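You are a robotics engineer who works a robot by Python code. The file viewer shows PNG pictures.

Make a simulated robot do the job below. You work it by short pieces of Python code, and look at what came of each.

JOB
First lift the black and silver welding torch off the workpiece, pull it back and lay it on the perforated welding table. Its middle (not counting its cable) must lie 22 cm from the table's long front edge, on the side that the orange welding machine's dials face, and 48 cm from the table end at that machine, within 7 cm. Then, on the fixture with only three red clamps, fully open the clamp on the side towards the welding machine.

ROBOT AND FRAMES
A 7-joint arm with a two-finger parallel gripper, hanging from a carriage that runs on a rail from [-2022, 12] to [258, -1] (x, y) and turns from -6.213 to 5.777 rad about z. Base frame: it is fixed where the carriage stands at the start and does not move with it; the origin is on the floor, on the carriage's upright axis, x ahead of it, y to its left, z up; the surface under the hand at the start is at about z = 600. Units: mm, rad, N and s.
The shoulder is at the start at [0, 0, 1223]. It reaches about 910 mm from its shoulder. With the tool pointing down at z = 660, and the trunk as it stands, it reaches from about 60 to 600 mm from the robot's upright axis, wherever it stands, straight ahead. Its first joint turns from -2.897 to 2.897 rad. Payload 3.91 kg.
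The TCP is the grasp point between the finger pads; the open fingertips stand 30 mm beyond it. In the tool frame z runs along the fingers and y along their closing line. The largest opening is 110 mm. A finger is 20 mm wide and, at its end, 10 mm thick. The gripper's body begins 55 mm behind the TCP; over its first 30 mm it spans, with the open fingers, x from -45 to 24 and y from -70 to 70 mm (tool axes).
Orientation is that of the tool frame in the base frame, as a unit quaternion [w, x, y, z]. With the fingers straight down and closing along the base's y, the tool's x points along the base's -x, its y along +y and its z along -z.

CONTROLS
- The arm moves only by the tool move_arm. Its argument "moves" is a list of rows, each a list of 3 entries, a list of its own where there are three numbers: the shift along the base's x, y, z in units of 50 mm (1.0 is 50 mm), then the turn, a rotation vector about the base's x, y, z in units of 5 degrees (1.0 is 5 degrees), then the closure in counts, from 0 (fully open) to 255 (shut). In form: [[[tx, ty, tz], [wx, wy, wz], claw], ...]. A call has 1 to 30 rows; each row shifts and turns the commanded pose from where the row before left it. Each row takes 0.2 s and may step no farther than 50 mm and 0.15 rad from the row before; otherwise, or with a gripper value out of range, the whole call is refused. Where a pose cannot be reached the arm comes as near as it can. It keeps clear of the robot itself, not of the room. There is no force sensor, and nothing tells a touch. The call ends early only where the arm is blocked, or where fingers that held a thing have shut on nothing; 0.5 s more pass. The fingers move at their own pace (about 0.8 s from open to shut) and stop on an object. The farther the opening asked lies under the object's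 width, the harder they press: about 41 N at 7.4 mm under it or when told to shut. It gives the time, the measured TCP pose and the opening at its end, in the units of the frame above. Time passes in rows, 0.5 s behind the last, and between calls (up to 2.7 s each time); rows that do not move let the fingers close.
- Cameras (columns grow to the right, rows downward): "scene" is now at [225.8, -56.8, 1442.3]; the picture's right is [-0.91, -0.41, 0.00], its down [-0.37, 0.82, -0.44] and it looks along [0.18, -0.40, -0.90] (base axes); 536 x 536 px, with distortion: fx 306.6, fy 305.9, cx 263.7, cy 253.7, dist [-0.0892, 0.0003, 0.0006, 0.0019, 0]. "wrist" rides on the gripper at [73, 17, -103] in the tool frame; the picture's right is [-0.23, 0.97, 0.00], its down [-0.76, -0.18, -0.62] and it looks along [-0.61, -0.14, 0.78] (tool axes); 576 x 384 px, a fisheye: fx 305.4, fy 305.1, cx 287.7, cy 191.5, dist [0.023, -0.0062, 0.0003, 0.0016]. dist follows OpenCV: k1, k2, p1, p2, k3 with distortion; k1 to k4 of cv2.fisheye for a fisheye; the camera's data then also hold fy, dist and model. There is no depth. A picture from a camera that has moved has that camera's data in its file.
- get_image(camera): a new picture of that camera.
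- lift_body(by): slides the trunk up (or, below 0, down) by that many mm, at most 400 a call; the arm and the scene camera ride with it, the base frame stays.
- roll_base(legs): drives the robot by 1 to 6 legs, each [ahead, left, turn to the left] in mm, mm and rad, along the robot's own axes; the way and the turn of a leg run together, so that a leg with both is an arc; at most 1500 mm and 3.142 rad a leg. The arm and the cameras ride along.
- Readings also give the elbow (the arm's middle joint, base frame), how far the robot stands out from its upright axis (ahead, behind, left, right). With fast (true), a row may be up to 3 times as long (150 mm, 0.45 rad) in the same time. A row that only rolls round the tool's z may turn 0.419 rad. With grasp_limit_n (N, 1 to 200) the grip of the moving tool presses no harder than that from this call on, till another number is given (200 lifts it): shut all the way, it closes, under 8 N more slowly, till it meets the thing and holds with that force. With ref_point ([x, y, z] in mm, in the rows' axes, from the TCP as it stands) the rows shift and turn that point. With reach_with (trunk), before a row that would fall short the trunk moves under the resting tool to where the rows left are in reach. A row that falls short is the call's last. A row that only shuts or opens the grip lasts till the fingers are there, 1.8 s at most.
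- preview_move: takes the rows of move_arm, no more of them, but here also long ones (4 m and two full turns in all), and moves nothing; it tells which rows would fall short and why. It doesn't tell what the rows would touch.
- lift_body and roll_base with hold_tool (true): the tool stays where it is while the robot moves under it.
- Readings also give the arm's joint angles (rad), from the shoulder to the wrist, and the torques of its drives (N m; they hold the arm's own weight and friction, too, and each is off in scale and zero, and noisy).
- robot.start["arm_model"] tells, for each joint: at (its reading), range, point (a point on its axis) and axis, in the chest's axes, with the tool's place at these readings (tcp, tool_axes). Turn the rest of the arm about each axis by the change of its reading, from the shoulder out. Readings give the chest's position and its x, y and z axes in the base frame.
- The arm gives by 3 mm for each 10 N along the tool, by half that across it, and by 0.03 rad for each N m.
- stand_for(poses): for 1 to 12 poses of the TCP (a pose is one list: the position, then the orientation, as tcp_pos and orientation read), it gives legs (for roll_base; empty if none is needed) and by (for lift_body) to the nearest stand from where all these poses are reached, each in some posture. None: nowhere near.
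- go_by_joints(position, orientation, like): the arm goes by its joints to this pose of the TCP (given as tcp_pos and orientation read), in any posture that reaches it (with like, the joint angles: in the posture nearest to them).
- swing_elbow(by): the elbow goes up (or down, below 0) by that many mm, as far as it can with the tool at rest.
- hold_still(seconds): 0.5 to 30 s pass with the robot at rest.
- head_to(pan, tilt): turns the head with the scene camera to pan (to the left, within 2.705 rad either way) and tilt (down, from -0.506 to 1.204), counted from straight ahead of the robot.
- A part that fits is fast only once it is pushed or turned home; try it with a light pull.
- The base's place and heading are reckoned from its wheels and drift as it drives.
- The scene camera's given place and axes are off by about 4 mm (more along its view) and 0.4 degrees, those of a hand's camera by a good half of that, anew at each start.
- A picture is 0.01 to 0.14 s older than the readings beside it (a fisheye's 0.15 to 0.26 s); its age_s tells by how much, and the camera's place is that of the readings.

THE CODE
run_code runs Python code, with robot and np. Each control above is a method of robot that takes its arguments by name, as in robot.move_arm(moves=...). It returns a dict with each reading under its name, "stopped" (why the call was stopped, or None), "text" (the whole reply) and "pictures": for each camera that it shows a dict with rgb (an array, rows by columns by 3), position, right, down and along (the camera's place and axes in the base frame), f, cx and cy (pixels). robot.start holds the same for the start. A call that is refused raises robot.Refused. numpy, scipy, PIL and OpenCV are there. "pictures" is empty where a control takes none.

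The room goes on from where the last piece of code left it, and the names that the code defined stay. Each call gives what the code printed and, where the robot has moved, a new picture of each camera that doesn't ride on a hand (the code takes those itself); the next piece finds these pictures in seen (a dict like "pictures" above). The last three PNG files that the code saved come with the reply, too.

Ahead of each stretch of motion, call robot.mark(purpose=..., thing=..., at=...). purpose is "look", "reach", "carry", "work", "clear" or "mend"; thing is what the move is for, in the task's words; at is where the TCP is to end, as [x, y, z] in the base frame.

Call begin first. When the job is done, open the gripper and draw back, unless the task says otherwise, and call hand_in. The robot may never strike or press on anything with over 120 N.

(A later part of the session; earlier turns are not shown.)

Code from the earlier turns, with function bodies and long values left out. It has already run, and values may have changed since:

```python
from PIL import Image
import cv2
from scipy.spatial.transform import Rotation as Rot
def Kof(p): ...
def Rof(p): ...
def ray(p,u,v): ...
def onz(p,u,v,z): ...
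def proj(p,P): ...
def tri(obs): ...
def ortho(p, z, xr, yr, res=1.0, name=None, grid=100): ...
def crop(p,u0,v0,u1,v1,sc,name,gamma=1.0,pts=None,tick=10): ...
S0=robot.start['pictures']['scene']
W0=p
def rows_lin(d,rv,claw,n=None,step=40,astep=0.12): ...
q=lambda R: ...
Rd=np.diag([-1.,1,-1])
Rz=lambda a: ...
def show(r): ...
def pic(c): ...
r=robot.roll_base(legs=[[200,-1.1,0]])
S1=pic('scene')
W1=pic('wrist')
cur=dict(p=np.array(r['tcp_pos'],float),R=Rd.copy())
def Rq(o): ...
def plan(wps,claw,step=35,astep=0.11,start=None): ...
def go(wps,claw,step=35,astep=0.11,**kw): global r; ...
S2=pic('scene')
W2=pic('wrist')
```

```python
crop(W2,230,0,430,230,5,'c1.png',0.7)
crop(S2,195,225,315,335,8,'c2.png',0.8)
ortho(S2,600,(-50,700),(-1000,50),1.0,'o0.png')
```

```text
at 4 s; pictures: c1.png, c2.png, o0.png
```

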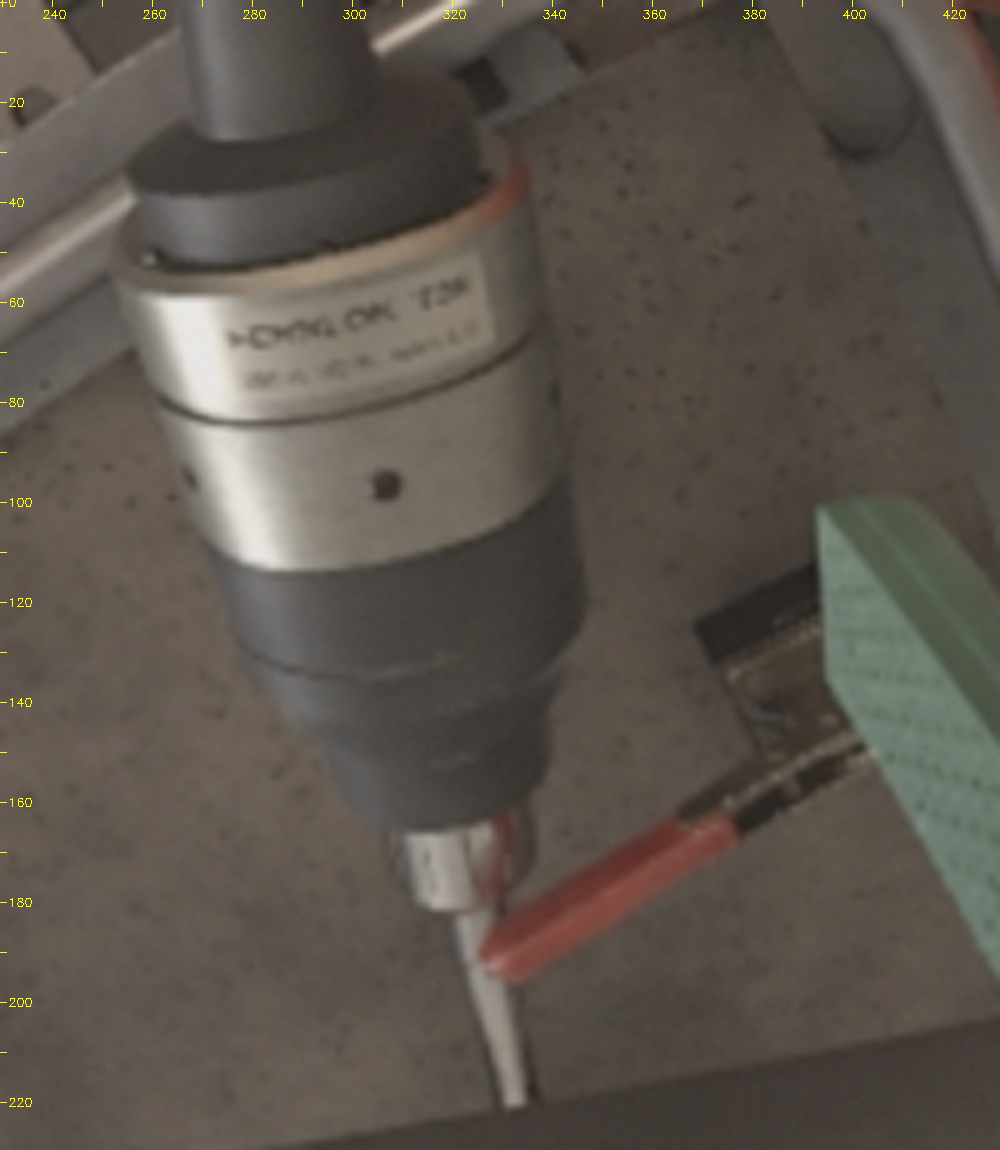

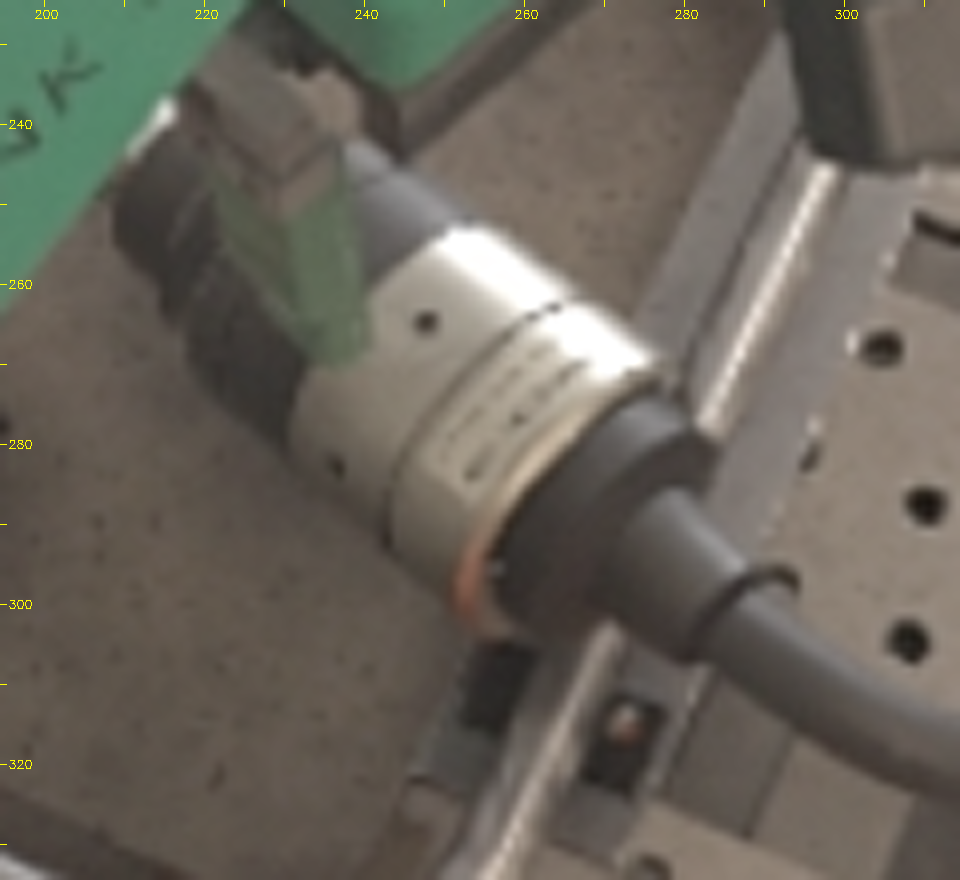

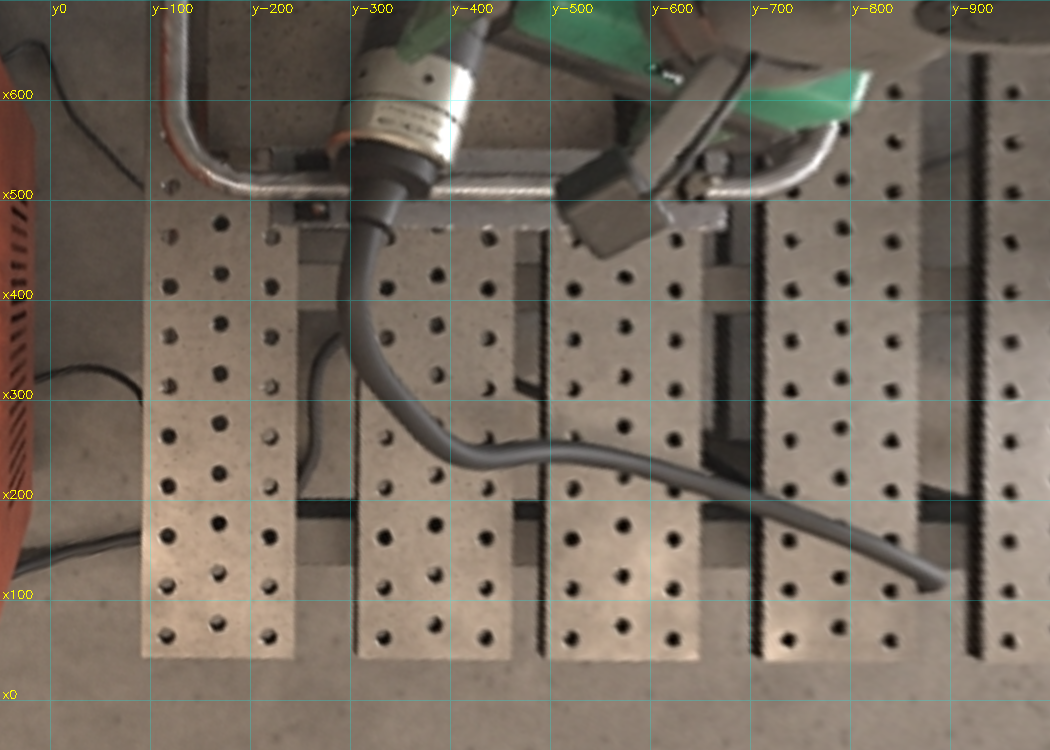

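```python
from scipy.optimize import least_squares
print('screw A',tri([(S0,163.3,228.5),(W1,485.3,124.2),(W2,306.7,96.6),(S2,247.8,264.7)]))
print('screw A w',tri([(W1,485.3,124.2),(W2,306.7,96.6)]))
print('screw B w',tri([(W1,455.2,109),(W2,267.8,95.2)]))
print('handle tip',tri([(S0,129.5,199),(W2,329.5,192)]))
print('handle base',tri([(S0,115.5,223.5),(W2,371.5,165.5)]))
print('collar',tri([(S0,137,208),(W2,322.5,171)]))
sil=[(W2,254.5,61),(W2,261,79),(W2,270.5,106),(W2,335.5,36),(W2,339.5,62),(W2,343.5,90),
(W1,453.5,64),(W1,446.5,80),(W1,437.5,101),(W1,513,98),(W1,504,113),(W1,491,134),
(S2,255,253),(S2,267,262),(S2,276,269),(S2,231,281.5),(S2,243,293),(S2,251,300.5),
(S0,175,218.5),(S0,184,226),(S0,149.5,243.5),(S0,160,254.5)]
neck=[(W2,325,187),(W2,329,204),(W2,333,219),(S0,125,196),(S0,117,189),(S1,189,221.5),(S1,181,215),(W1,422,191),(W1,415,204)]
def axis(x):
    c=np.array([550,x[0],x[1]]);a=np.array([np.cos(x[2])*np.cos(x[3]),np.sin(x[2])*np.cos(x[3]),np.sin(x[3])]);return c,a
def res(x):
    c,a=axis(x);o=[]
    for p,u,v in sil:
        n=np.cross(ray(p,u,v),a);n/=np.linalg.norm(n);o.append(abs(n@(c-p['position']))-x[4])
    for p,u,v in neck:
        n=np.cross(ray(p,u,v),a);n/=np.linalg.norm(n);o.append(n@(c-p['position']))
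    return o
f=least_squares(res,[-265,850,-.33,-.15,43]);print(f.x[:2],np.degrees(f.x[2:4]),f.x[4],f.fun)
TC,TA=axis(f.x)
def s_on(p,u,v):
    d=ray(p,u,v);t=np.linalg.lstsq(np.array([TA,-d]).T,p['position']-TC,rcond=None)[0];return round(t[0],1),TC+t[0]*TA
print('rear',s_on(S2,287.5,301.5),s_on(W1,499.5,44))
print('silver rear',s_on(W2,294,46),s_on(W1,485,77))
print('silver front',s_on(W2,307,99),s_on(S2,243,267),s_on(S0,162,231))
print('cyl end',s_on(W2,312,126))
print('cone end',s_on(W2,321,160))
print('collar end',s_on(W2,323,177))
print('bend',s_on(S0,114,187))
print('tip s',(np.array([897,-350,785])-TC)@TA)
```

```text
screw A (array([ 551.7, -264.1,  891.2]), [3.4, 3.1, 6.8, 3.7])
screw A w (array([ 554.7, -259.1,  880.4]), [0.3, 0.3])
screw B w (array([ 538.1, -294.7,  861.1]), [0.2, 0.2])
handle tip (array([ 632.1, -282.4,  933.1]), [1.8, 1.8])
handle base (array([ 666.6, -239.2,  877.9]), [1.4, 1.4])
collar (array([ 626.2, -283.2,  903.4]), [1.9, 1.9])
[-265.   847.5] [-19.8  -9.2] 41.31016635741018 [-5.5 -6.1 -6.8  6.   5.8  5.5  3.   3.3  3.1  1.   0.3 -0.5  1.6  2.3
  2.4 -5.1 -3.9 -3.4  2.2  2.8 -4.1 -3.6  4.1  4.8  6.2 -2.4 -1.2 -3.2
 -2.8 -2.9 -1.4]
rear (np.float64(-100.0), array([ 457.1, -231.5,  863.5])) (np.float64(-97.8), array([ 459.2, -232.3,  863.1]))
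silver rear (np.float64(-44.7), array([ 508.4, -250. ,  854.7])) (np.float64(-50.8), array([ 502.8, -248. ,  855.6]))
silver front (np.float64(19.1), array([ 567.8, -271.4,  844.5])) (np.float64(24.1), array([ 572.4, -273. ,  843.7])) (np.float64(35.6), array([ 583. , -276.9,  841.9]))
cyl end (np.float64(56.5), array([ 602.5, -283.9,  838.5]))
cone end (np.float64(112.3), array([ 654.3, -302.5,  829.6]))
collar end (np.float64(143.8), array([ 683.6, -313.1,  824.6]))
bend (np.float64(270.9), array([ 801.6, -355.6,  804.3]))
tip s 360.7164219304356
at 4 s; pictures: none, as the robot has not moved
```

```python
for n,p in [('S0',S0),('S1',S1),('S2',S2),('W0',W0),('W1',W1),('W2',W2)]:
    print(n,p['position'],np.round(p['along']*1000),np.round(p['right']*1000))
Rt=Rq(r['orientation']);pt=np.array(r['tcp_pos'])
F=[pt+Rt@np.array([x,y,z]) for x in(-10,10) for y in(-55,55,-65,65) for z in (30,)]+[pt+Rt@np.array([x,y,z]) for x in(-10,10) for y in(-55,55) for z in (0,)]
crop(W2,100,60,500,260,3,'c1.png',0.7,pts=F)
a=ortho(S2,600,(150,750),(-1100,-200),1.0);b=ortho(W2,600,(150,750),(-1100,-200),1.0);c=ortho(W1,600,(150,750),(-1100,-200),1.0);d=ortho(W0,600,(150,750),(-1100,-200),1.0)
Image.fromarray(np.vstack([np.hstack([a,b]),np.hstack([c,d])])).save('o0.png')
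```

```text
S0 [ 225.8  -56.8 1442.3] [ 181. -398. -899.] [-911. -413.    0.]
S1 [ 423.4  -57.7 1442.3] [ 181. -398. -899.] [-911. -413.   -0.]
S2 [ 424.   -58.  1442.9] [ 181. -399. -899.] [-911. -413.    0.]
W0 [ 170.9 -466.6 1185.3] [ 606. -143. -782.] [228. 974.  -1.]
W1 [ 367.1 -467.3 1184.6] [ 607. -142. -782.] [228. 974.   0.]
W2 [ 455.4 -216.2 1161. ] [ 521. -341. -782.] [549. 836.   1.]
at 4 s; pictures: c1.png, o0.png
```

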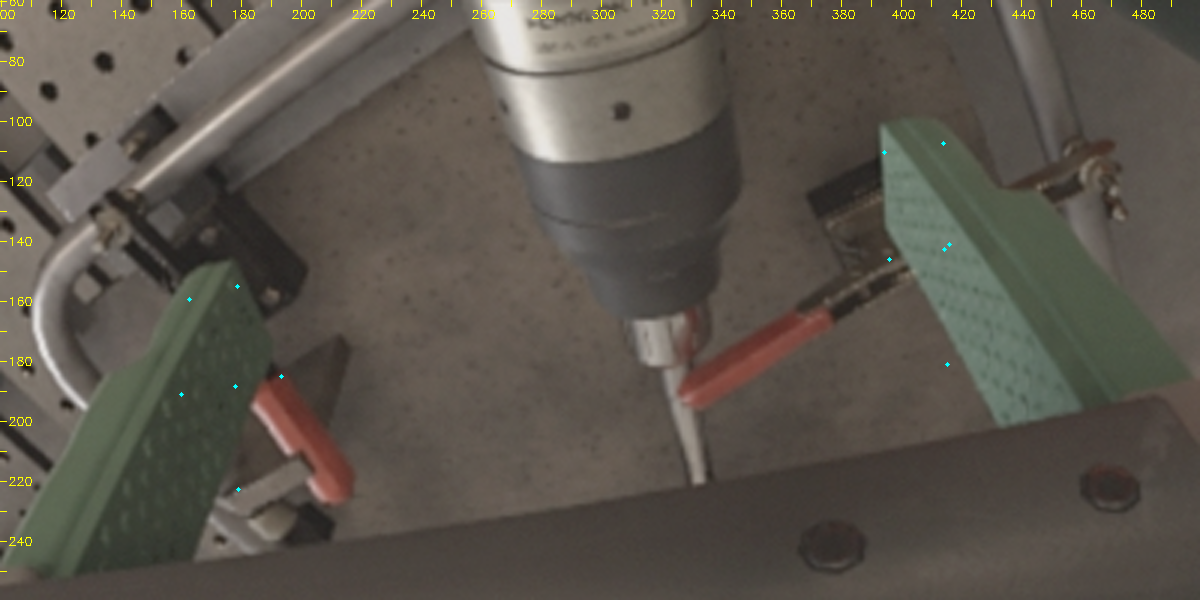

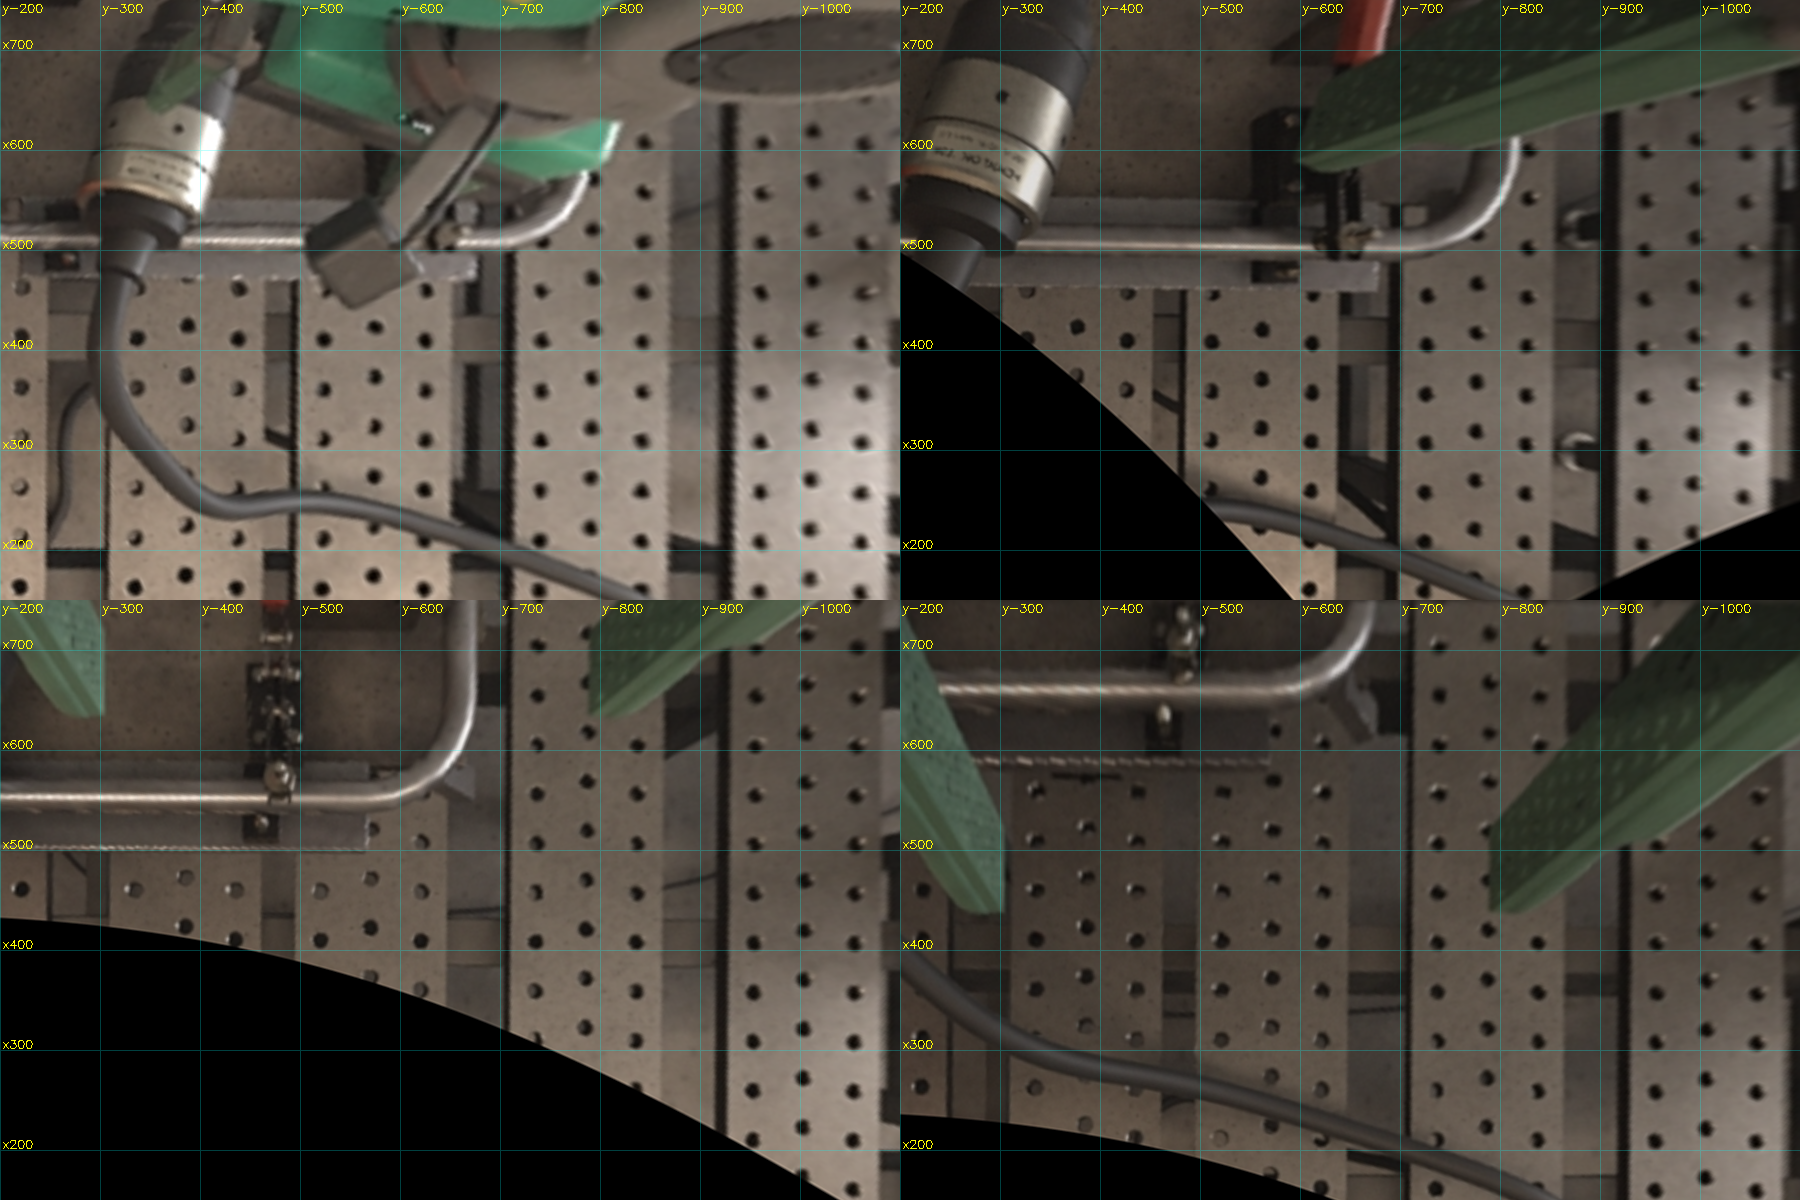

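```python
from scipy import ndimage as ndi
def corr(p,e):
    p=dict(p);R=Rof(p);p['position']=np.array(p['position'])+R.T@e[:3]
    R2=Rot.from_rotvec(e[3:6]).as_matrix().T@R
    p['right'],p['down'],p['along']=R2;return p
def holes(p,z):
    xs=np.arange(950,0,-1.);ys=np.arange(-80,-1100,-1.);X,Y=np.meshgrid(xs,ys,indexing='ij')
    uv=np.nan_to_num(proj(p,np.stack([X.ravel(),Y.ravel(),np.full(X.size,z)],1)),nan=-10).astype(np.float32)
    g=cv2.remap(p['rgb'],uv[:,0].reshape(X.shape),uv[:,1].reshape(X.shape),cv2.INTER_CUBIC).mean(2)
    a=ndi.gaussian_filter(g,4);out=[]
    mn=(a==ndi.minimum_filter(a,21))&(a>3)
    th=np.linspace(0,2*np.pi,24,endpoint=False)
    for i,j in zip(*np.nonzero(mn)):
        if i<20 or j<20 or i>g.shape[0]-21 or j>g.shape[1]-21: continue
        ring=g[(i+16*np.sin(th)).astype(int),(j+16*np.cos(th)).astype(int)]
        if ring.std()<0.08*ring.mean() and a[i,j]<0.62*ring.mean(): out.append([xs[i],ys[j],z])
    return np.array(out)
views={'S0':S0,'S1':S1,'S2':S2,'W0':W0,'W1':W1,'W2':W2}
tracks=[]
for n,p in views.items():
    H=holes(p,600 if n[0]=='S' else 592);print(n,len(H))
    for h,uv in zip(H,proj(p,H)):
        for t in tracks:
            if np.linalg.norm(t['X'][:2]-h[:2])<14: t['o'].append((n,*uv));break
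        else: tracks.append(dict(X=h,o=[(n,*uv)]))
tracks=[t for t in tracks if len(t['o'])>=2];print(len(tracks))
feat={'screwA':[('S0',163.3,228.5),('W1',485.3,124.2),('W2',306.7,96.6),('S2',247.8,264.7)],
'screwB':[('W1',455.2,109),('W2',267.8,95.2)],'screwC':[('S2',236.6,282.7),('W2',340.7,78)],
'pin':[('S0',65,276.5),('S1',133,313.5),('W1',524.5,183)]}
Rt2,pt2=Rt.copy(),pt.copy()
fing=[((10,55,30),(393,100.5)),((-10,55,30),(394.5,135.5)),((10,-55,30),(177,147)),((-10,-55,30),(191,176))]
def plane_res(V,z):
    o=[]
    for t in tracks:
        P=np.array([onz(V[n],u,v,z)[:2] for n,u,v in t['o']]);o+=list(((P-P.mean(0))/1.5).ravel())
    return o
def bres(x):
    V={n:corr(p,x[:6] if n[0]=='S' else x[6:12]) for n,p in views.items()}
    for k,n in enumerate(views): V[n]['position']=V[n]['position']+x[13+3*k:16+3*k]
    o=plane_res(V,x[12])
    for k,ob in feat.items():
        X,_=tri([(V[n],u,v) for n,u,v in ob])
        for n,u,v in ob: o+=list((proj(V[n],X)[0]-[u,v])/0.4)
    for P,uv in fing: o+=list((proj(corr(W2,x[6:12]),pt2+Rt2@np.array(P))[0]-uv)/1.5)
    o+=list(x[:3]/4)+list(x[3:6]/0.007)+list(x[6:9]/2.5)+list(x[9:12]/0.004)+list(x[13:]/1.0)
    return np.array(o)
x0=np.zeros(13+18);x0[12]=597
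fb=least_squares(bres,x0,loss='soft_l1',x_scale=np.r_[[1,1,1,.002,.002,.002]*2,np.ones(19)],max_nfev=15)
x=fb.x;print(x[:3],np.degrees(x[3:6])*10,x[6:9],np.degrees(x[9:12])*10,x[12],x[13:].reshape(-1,3),np.sqrt((fb.fun**2).mean()))
ES,EW=x[:6].copy(),x[6:12].copy()
V={n:corr(p,ES if n[0]=='S' else EW) for n,p in views.items()}
for k,n in enumerate(views): V[n]['position']=V[n]['position']+x[13+3*k:16+3*k]
for k,ob in feat.items(): print(k,tri([(V[n],u,v) for n,u,v in ob]))
for P,uv in fing: print(proj(corr(W2,EW),pt2+Rt2@np.array(P))[0]-uv)
```

```text
S0 75
S1 93
S2 124
W0 101
W1 71
W2 62
140
[-3.7  3.7  3.5] [ 0.3 -2.1 -2.2] [-0.4  4.3  0.5] [-1.7  4.7 -1.2] 597.1209068512858 [[ 0.3 -0.   0.3]
 [-0.  -0.1 -0. ]
 [-0.1  0.3 -0.5]
 [-0.6  0.5 -1.8]
 [-0.6  0.4  0.2]
 [ 2.1 -3.4  1.9]] 0.5542994805403412
screwA (array([ 556.9, -261.6,  890.6]), [0.3, 2.5, 2.4, 0.3])
screwB (array([ 540.9, -296.6,  871.3]), [2.6, 2.6])
screwC (array([ 565.8, -225.7,  870.9]), [1.1, 1.1])
pin (array([745.8, -87.2, 813.2]), [0.2, 0.6, 0.9])
[-0.3  0.3]
[-0.1  1.2]
[-0.3 -1.5]
[ 0.3 -0.1]
at 4 s; pictures: none, as the robot has not moved
```

```python
W2b=pic('wrist');print(W2b['position'],W2['position'],W2b['age_s'],np.round(W2b['along']*1000),np.round(W2b['right']*1000))
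g=lambda p:p['rgb'][0:200,200:390].mean(2).astype(np.float32)
print(cv2.phaseCorrelate(g(W2),g(W2b)))
mp={id(views[n]):V[n] for n in views}
sil0,neck0=sil,neck
sil=[(mp.get(id(p),p),u,v) for p,u,v in sil0];neck=[(mp.get(id(p),p),u,v) for p,u,v in neck0]
f=least_squares(res,[-265,850,-.33,-.15,43]);print(f.x[:2],np.degrees(f.x[2:4]),f.x[4],f.fun)
TC,TA=axis(f.x)
def onx(p,u,v,X):
    d=ray(p,u,v);return p['position']+d*(X-p['position'][0])/d[0]
print('clamp pivot',tri([(V['S0'],102,247.5),(V['S1'],173.5,281.5),(V['W1'],498.5,174)]))
print('clamp bolt',tri([(V['S0'],81,276),(V['S1'],152,314),(V['W1'],533,172.5),(V['W2'],465,117)]))
for X in (690,700):
  print('tip',onx(V['S0'],129.5,199,X),onx(V['W2'],329.5,192,X),'base',onx(V['S0'],115.5,223.5,X),onx(V['W2'],371.5,165.5,X))
print('nozzle tip',tri([(V['S0'],90,182),(V['S1'],146,205.5)]))
print('far handle tip',tri([(V['S0'],95,187.5),(V['S1'],160.5,214.5)]))
print('near handle tip',tri([(V['S0'],180,156),(V['W1'],331,201),(V['W2'],212,223)]))
print('corner',onz(V['S2'],412,450.5,597))
```

```text
[ 455.4 -216.2 1161. ] [ 455.4 -216.2 1161. ] 0.241 [ 521. -341. -782.] [549. 836.   1.]
((0.006589501289809618, -0.006957028250766939), 0.9824303463101387)
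[-260.9  848.7] [-19.5  -9.3] 41.44250012833316 [ 0.6 -0.  -0.8  0.9  0.7  0.5  2.   2.2  1.8  2.4  1.8  1.1 -1.9 -1.3
 -1.2 -2.5 -1.3 -0.7 -1.3 -0.8 -1.4 -0.8 -1.3 -0.6  0.9  0.4  1.6 -1.
 -0.6 -0.8  0.8]
clamp pivot (array([ 691.3, -180. ,  837.4]), [0.6, 3.2, 3.8])
clamp bolt (array([ 696.1, -103.4,  840.4]), [4.9, 1.2, 1.6, 5.1])
tip [ 690.  -304.8  866.4] [ 690.  -306.   869.1] base [ 690.  -240.6  852.8] [ 690.  -244.8  858.4]
tip [ 700.  -310.3  854. ] [ 700.  -309.6  856.2] base [ 700.  -244.7  840.1] [ 700.  -245.8  845.1]
nozzle tip (array([ 899.1, -342.5,  784.7]), [0.1, 0.1])
far handle tip (array([ 799.8, -302.2,  858.5]), [0.6, 0.6])
near handle tip (array([ 651.6, -468.3,  866.5]), [1.2, 0.2, 1.2])
corner [ 48.2 -91.2 597. ]
at 4 s; pictures: none, as the robot has not moved
```

```python
def Rtool(yaw,pitch):
    # pitch>0: nozzle down
    return Rz(yaw)@Rot.from_euler('y',pitch,degrees=True).as_matrix()@Rd
Rg=Rtool(-19.5,9.3);print(Rg*100,TA*100)
G=TC+16*TA
pre=G-100*Rg[:,2]
robot.mark(purpose='reach',thing='welding torch',at=list(map(float,G)))
go([(pre,Rg)],0,step=30)
def cpic(c): return corr(pic(c),ES if c=='scene' else EW)
S3=cpic('scene');W3=cpic('wrist')
def ringpts(c,a,prof):
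    u=np.cross(a,[0,0,1]);u/=np.linalg.norm(u);v=np.cross(u,a)
    return [c+s*a+rr*(np.cos(t)*u+np.sin(t)*v) for s,rr in prof for t in np.linspace(0,np.pi,13)]
prof=[(-100,15),(-65,35),(-45,41.5),(24,41.5),(58,41),(114,25),(146,17),(270,0)]
crop(W3,0,0,576,384,2,'w1.png',0.75,pts=ringpts(TC,TA,prof))
crop(V['W2'],230,0,430,230,4,'c1.png',0.7,pts=ringpts(TC,TA,prof))
```

```text
[[-93.   33.4 -15.2]
 [ 32.9  94.3   5.4]
 [ 16.2   0.  -98.7]] [ 93.1 -32.9 -16.2]
{'stopped': None, 'tcp_pos': [578.5, -270.2, 943.2], 'orientation': [-0.08, 0.171, 0.982, 0.014], 'width': 109.9, 'joint angles': [-0.276, 1.4, 1.627, 1.754, -1.543, -1.616, -1.143], 'joint torques': [-0.02, 19.55, -8.43, 1.58, 0.07, -0.15, 0.23], 'elbow': [546.6, 56.5, 1159.8], 'robot x, y, heading': [197.7, -0.4, 0.004], 'chest position': [197.5, -1.1, 1222.6]}
at 5 s; pictures: scene, w1.png, c1.png
```

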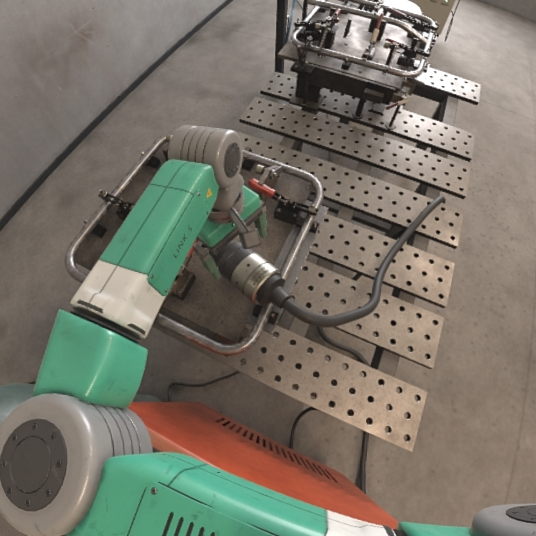

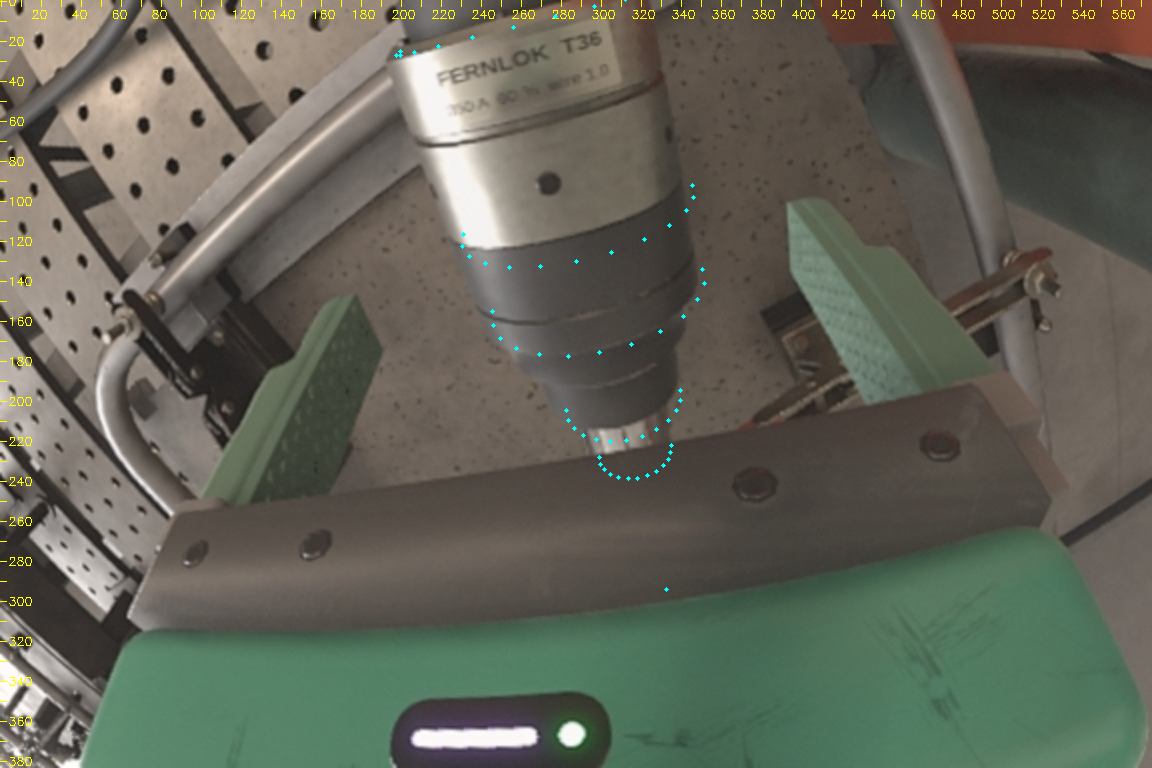

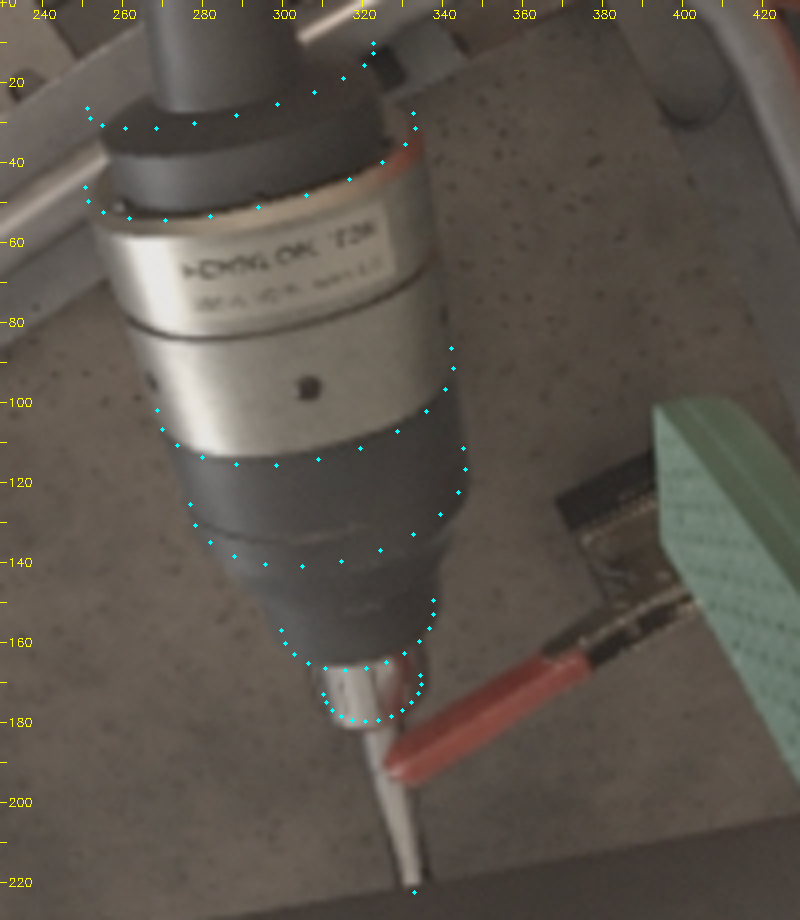

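```python
print(tri([(V['W1'],485.3,124.2),(V['W2'],306.7,96.6),(W3,274,91)]))
G=TC+14*TA-1.5*Rg[:,1]+2*Rg[:,2];print(G)
rows=plan([(G-25*Rg[:,2],Rg,26),(G,Rg,13)],0)+[[[0,0,0],[0,0,0],255]]
r=robot.move_arm(moves=rows);show(r);cur['p']=G.copy()
W4=cpic('wrist');S4=cpic('scene')
crop(W4,0,0,576,384,2,'w1.png',0.75);crop(S4,140,150,340,350,5,'c1.png',0.8)
```

```text
(array([ 555.1, -262.8,  893. ]), [2.1, 3.2, 1.5])
[ 562.2 -266.8  844.4]
{'stopped': None, 'tcp_pos': [561.8, -266.0, 843.7], 'orientation': [-0.081, 0.17, 0.982, 0.012], 'width': 85.7, 'joint angles': [-0.283, 1.265, 1.78, 1.719, -1.386, -1.484, -1.133], 'joint torques': [-0.91, 17.96, -8.28, 2.64, 0.0, -0.89, 0.3], 'elbow': [530.9, 55.1, 1110.9], 'robot x, y, heading': [197.7, -0.4, 0.004], 'chest position': [199.7, -1.4, 1224.6]}
at 8 s; pictures: scene, w1.png, c1.png
```

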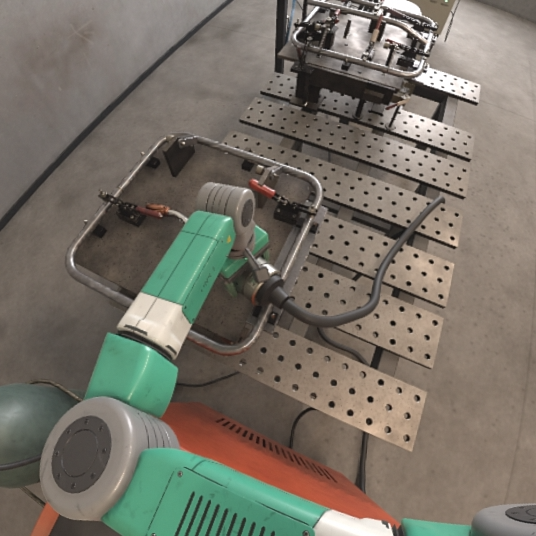

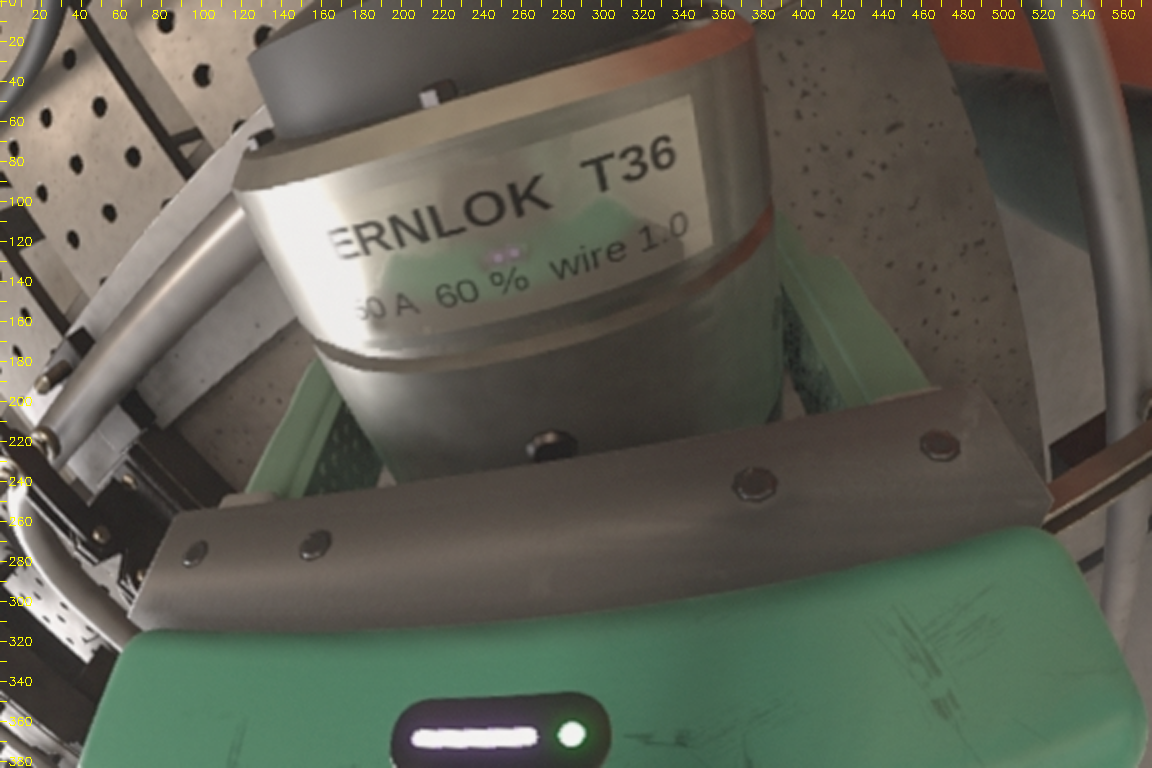

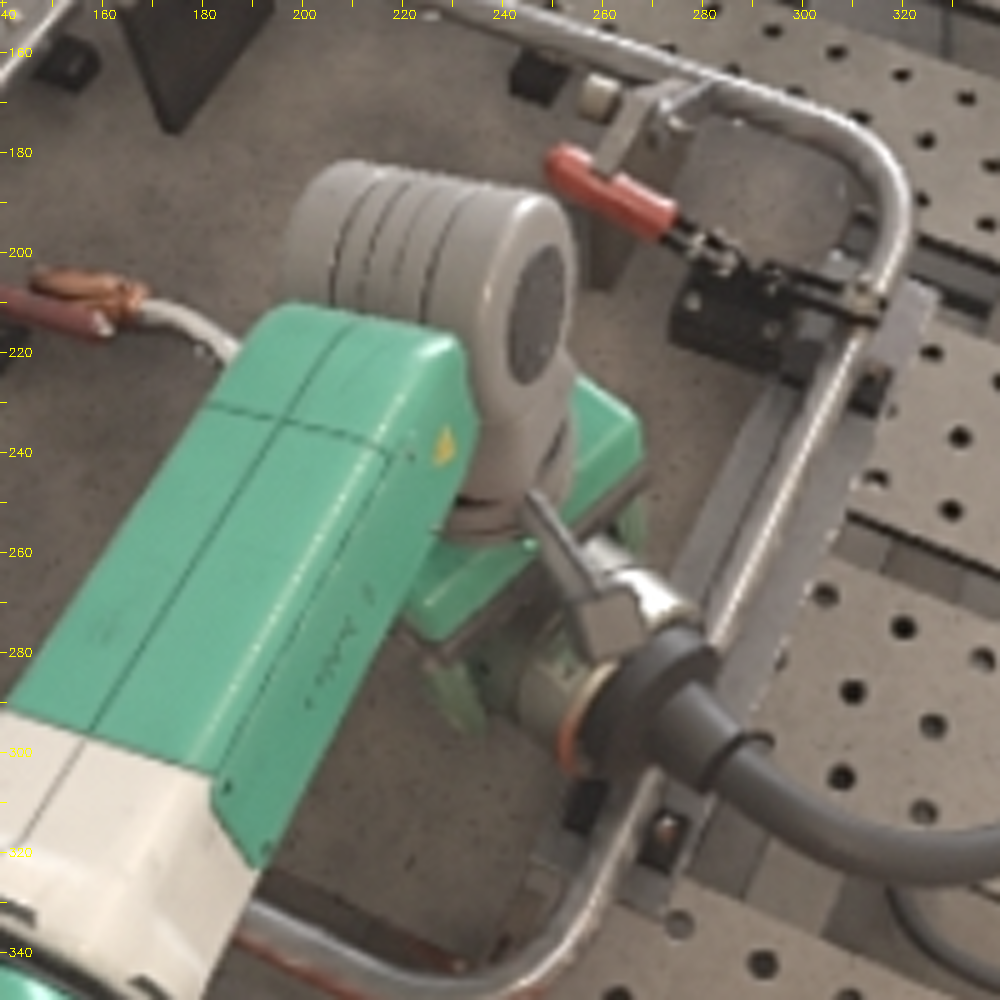

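```python
rt=-Rg[:,1];bk=-np.array([TA[0],TA[1],0]);up=np.array([0,0,1.])
wps=[(G+12*up+2*rt,Rtool(-20,9.3),7),
     (G+20*up+14*rt+6*bk,Rtool(-25,9.3),9),
     (G+36*up+24*rt+14*bk,Rtool(-28,9.3),12),
     (G+120*up+40*rt+35*bk,Rtool(-30,3),25)]
robot.mark(purpose='carry',thing='welding torch',at=[215,-510,641])
go(wps,255)
W5=cpic('wrist');S5=cpic('scene')
crop(W5,0,0,576,384,2,'w1.png',0.75);crop(S5,100,100,480,440,3,'c1.png',0.8)
```

```text
{'stopped': None, 'tcp_pos': [514.9, -291.5, 966.3], 'orientation': [-0.019, 0.252, 0.968, 0.007], 'width': 83.9, 'joint angles': [-0.246, 1.426, 1.616, 1.995, -1.456, -1.606, -1.244], 'joint torques': [0.07, 21.78, -14.99, 3.0, -0.6, -0.92, 0.92], 'elbow': [545.9, 46.1, 1171.4], 'robot x, y, heading': [197.7, -0.4, 0.004], 'chest position': [197.3, -0.4, 1222.6]}
at 10 s; pictures: scene, w1.png, c1.png
```

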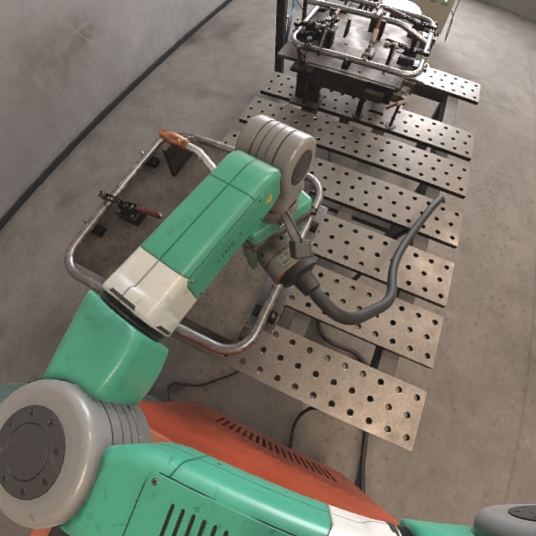

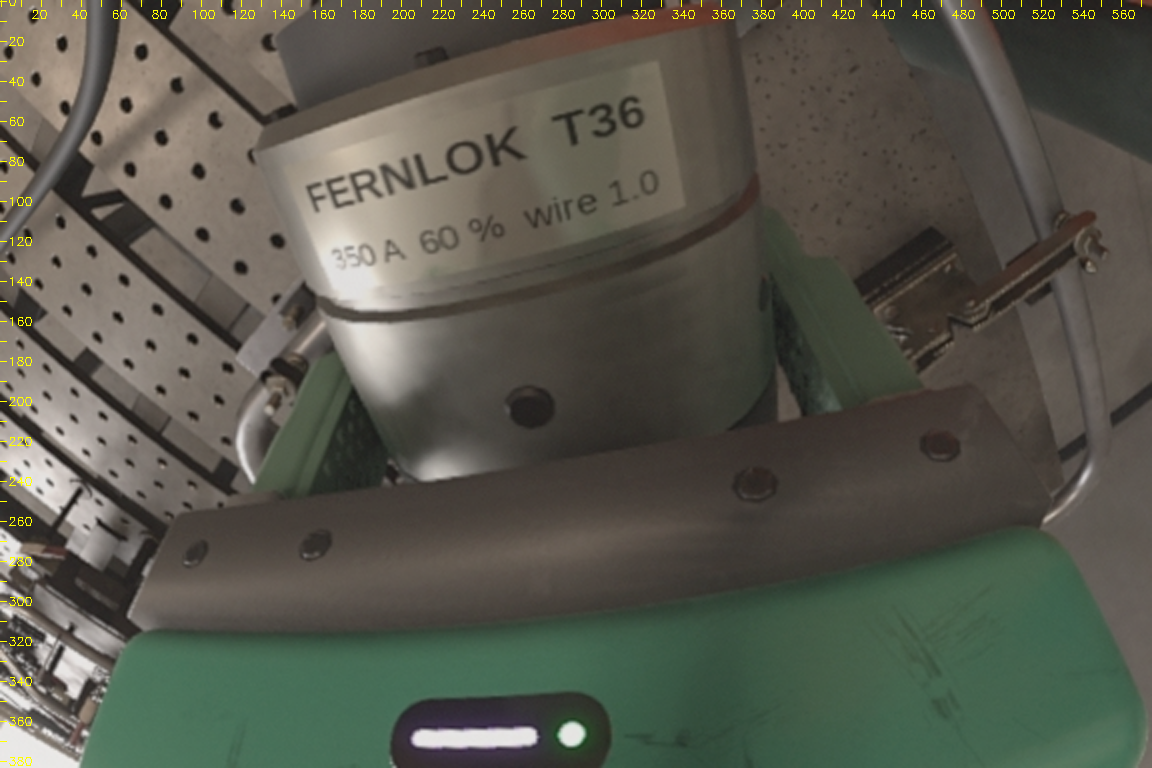

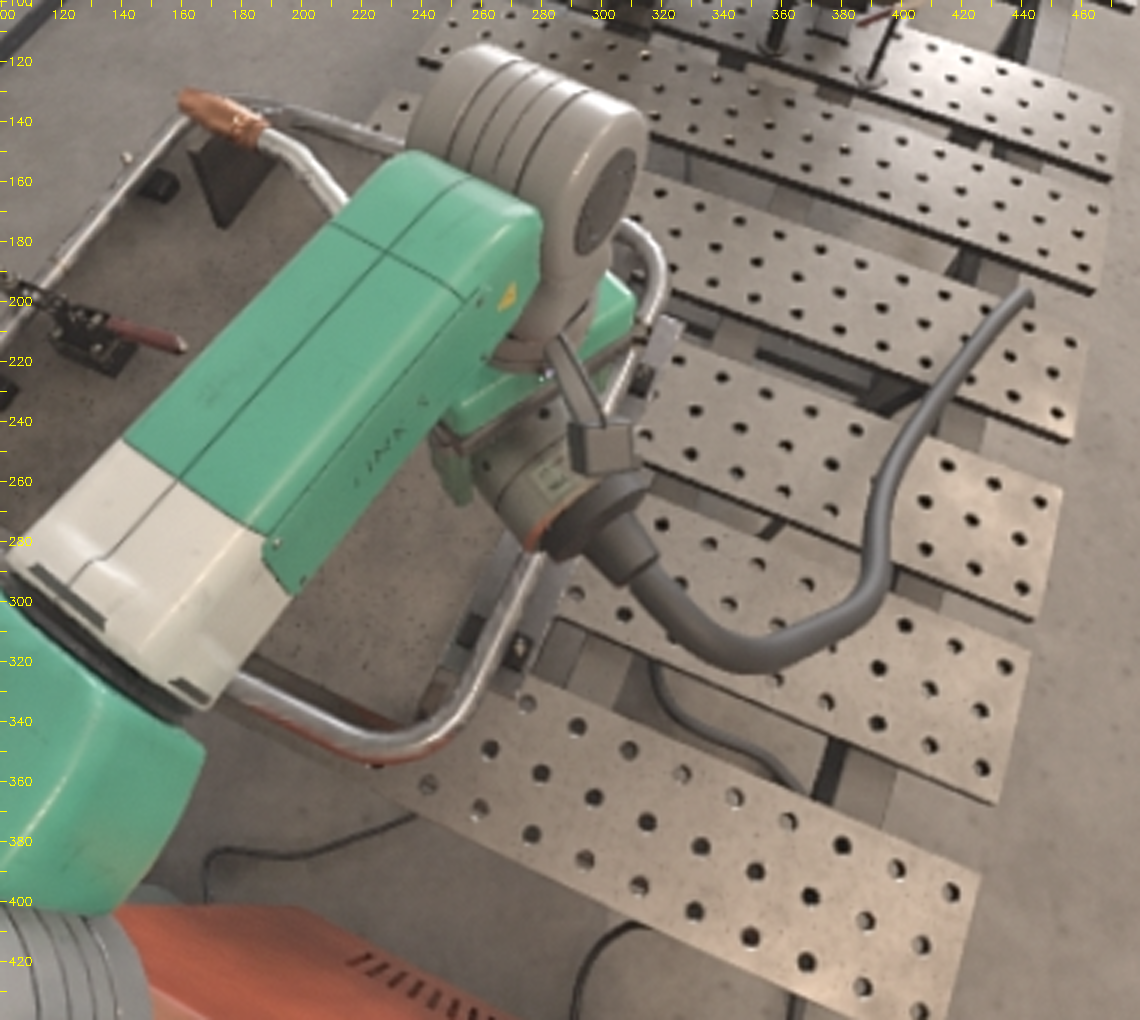

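```python
W5b=cpic('wrist');S5b=cpic('scene')
g=lambda p:p['rgb'][30:220,160:360].mean(2).astype(np.float32)
print(cv2.phaseCorrelate(g(W5),g(W5b)))
# torch frame: origin at grasp point on axis, x along the axis to nozzle, y left, z up
T0=np.array([TA,Rg[:,1],-Rg[:,2]]).T;O0=np.array([561.8,-266.0,846.0])
def oncyl(p,u,v,O,T,rad=43):
    d=T.T@ray(p,u,v);o=T.T@(p['position']-O)
    a=d[1:]@d[1:];b=2*o[1:]@d[1:];c=o[1:]@o[1:]-rad**2
    return o+d*(-b-np.sqrt(b*b-4*a*c))/(2*a)
f4=[(274,222),(345,47),(355,122),(241,104)]
f5=[(264.5,202.5),(328.5,30),(341.5,103),(227.5,78)]
L=[oncyl(W4,u,v,O0,T0) for u,v in f4];print(L)
tipL=T0.T@(np.array([899.1,-342.5,784.7])-O0)
nb=tri([(V['S0'],107,185),(V['S1'],168,210)])[0];nbL=T0.T@(nb-O0)
rearL=T0.T@(s_on(V['S2'],287.5,301.5)[1]-O0);print(tipL,nbL,rearL)
def fitpose(obs,O,T):
    def rs(x):
        T1=Rot.from_rotvec(x[3:]).as_matrix()@T
        return np.concatenate([(proj(p,O+x[:3]+T1@l)[0]-uv)*w for p,l,uv,w in obs])
    f=least_squares(rs,np.zeros(6));return O+f.x[:3],Rot.from_rotvec(f.x[3:]).as_matrix()@T,f.fun
Rn=Rq(r['orientation']);pn=np.array(r['tcp_pos'])
obs=[(W5,l,uv,.4) for l,uv in zip(L,f5)]+[(S5,tipL,(159,132),1),(S5,nbL,(186,144),1),(S5,rearL,(311.5,289),1)]
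O,T,e=fitpose(obs,pn,Rn@Rd);print(O,Rot.from_matrix(T).as_euler('ZYX',degrees=True),e)
print('in hand',Rn.T@(O-pn),Rot.from_matrix((Rn@Rd).T@T).as_euler('ZYX',degrees=True))
crop(W5b,0,0,576,384,2,'w1.png',0.75)
crop(W5b,410,80,576,210,6,'c1.png',0.7)
crop(W3,360,100,560,230,5,'c2.png',0.7)
```

```text
((0.6252078525850067, -1.6526912759635906), 0.9616379608710607)
[array([-16.3,  -0.5,  43. ]), array([-54.8,  24.5,  35.3]), array([-36.6,  24.2,  35.5]), array([-49.7,   1.3,  43. ])]
[348.9  40.5  -5. ] [272.2  14.6   8.3] [-109.5    0.8    0.6]
[ 516.9 -290.8  967.2] [-28.8  -3.    4.2] [-1.  -0.3  0.2  0.1  0.   0.3  1.   0.5 -0.6 -0.3  0.3  0.1  2.   1.4]
in hand [-1.4  1.6 -0.9] [ 0.4 -5.3  3.9]
at 10 s; pictures: w1.png, c1.png, c2.png
```

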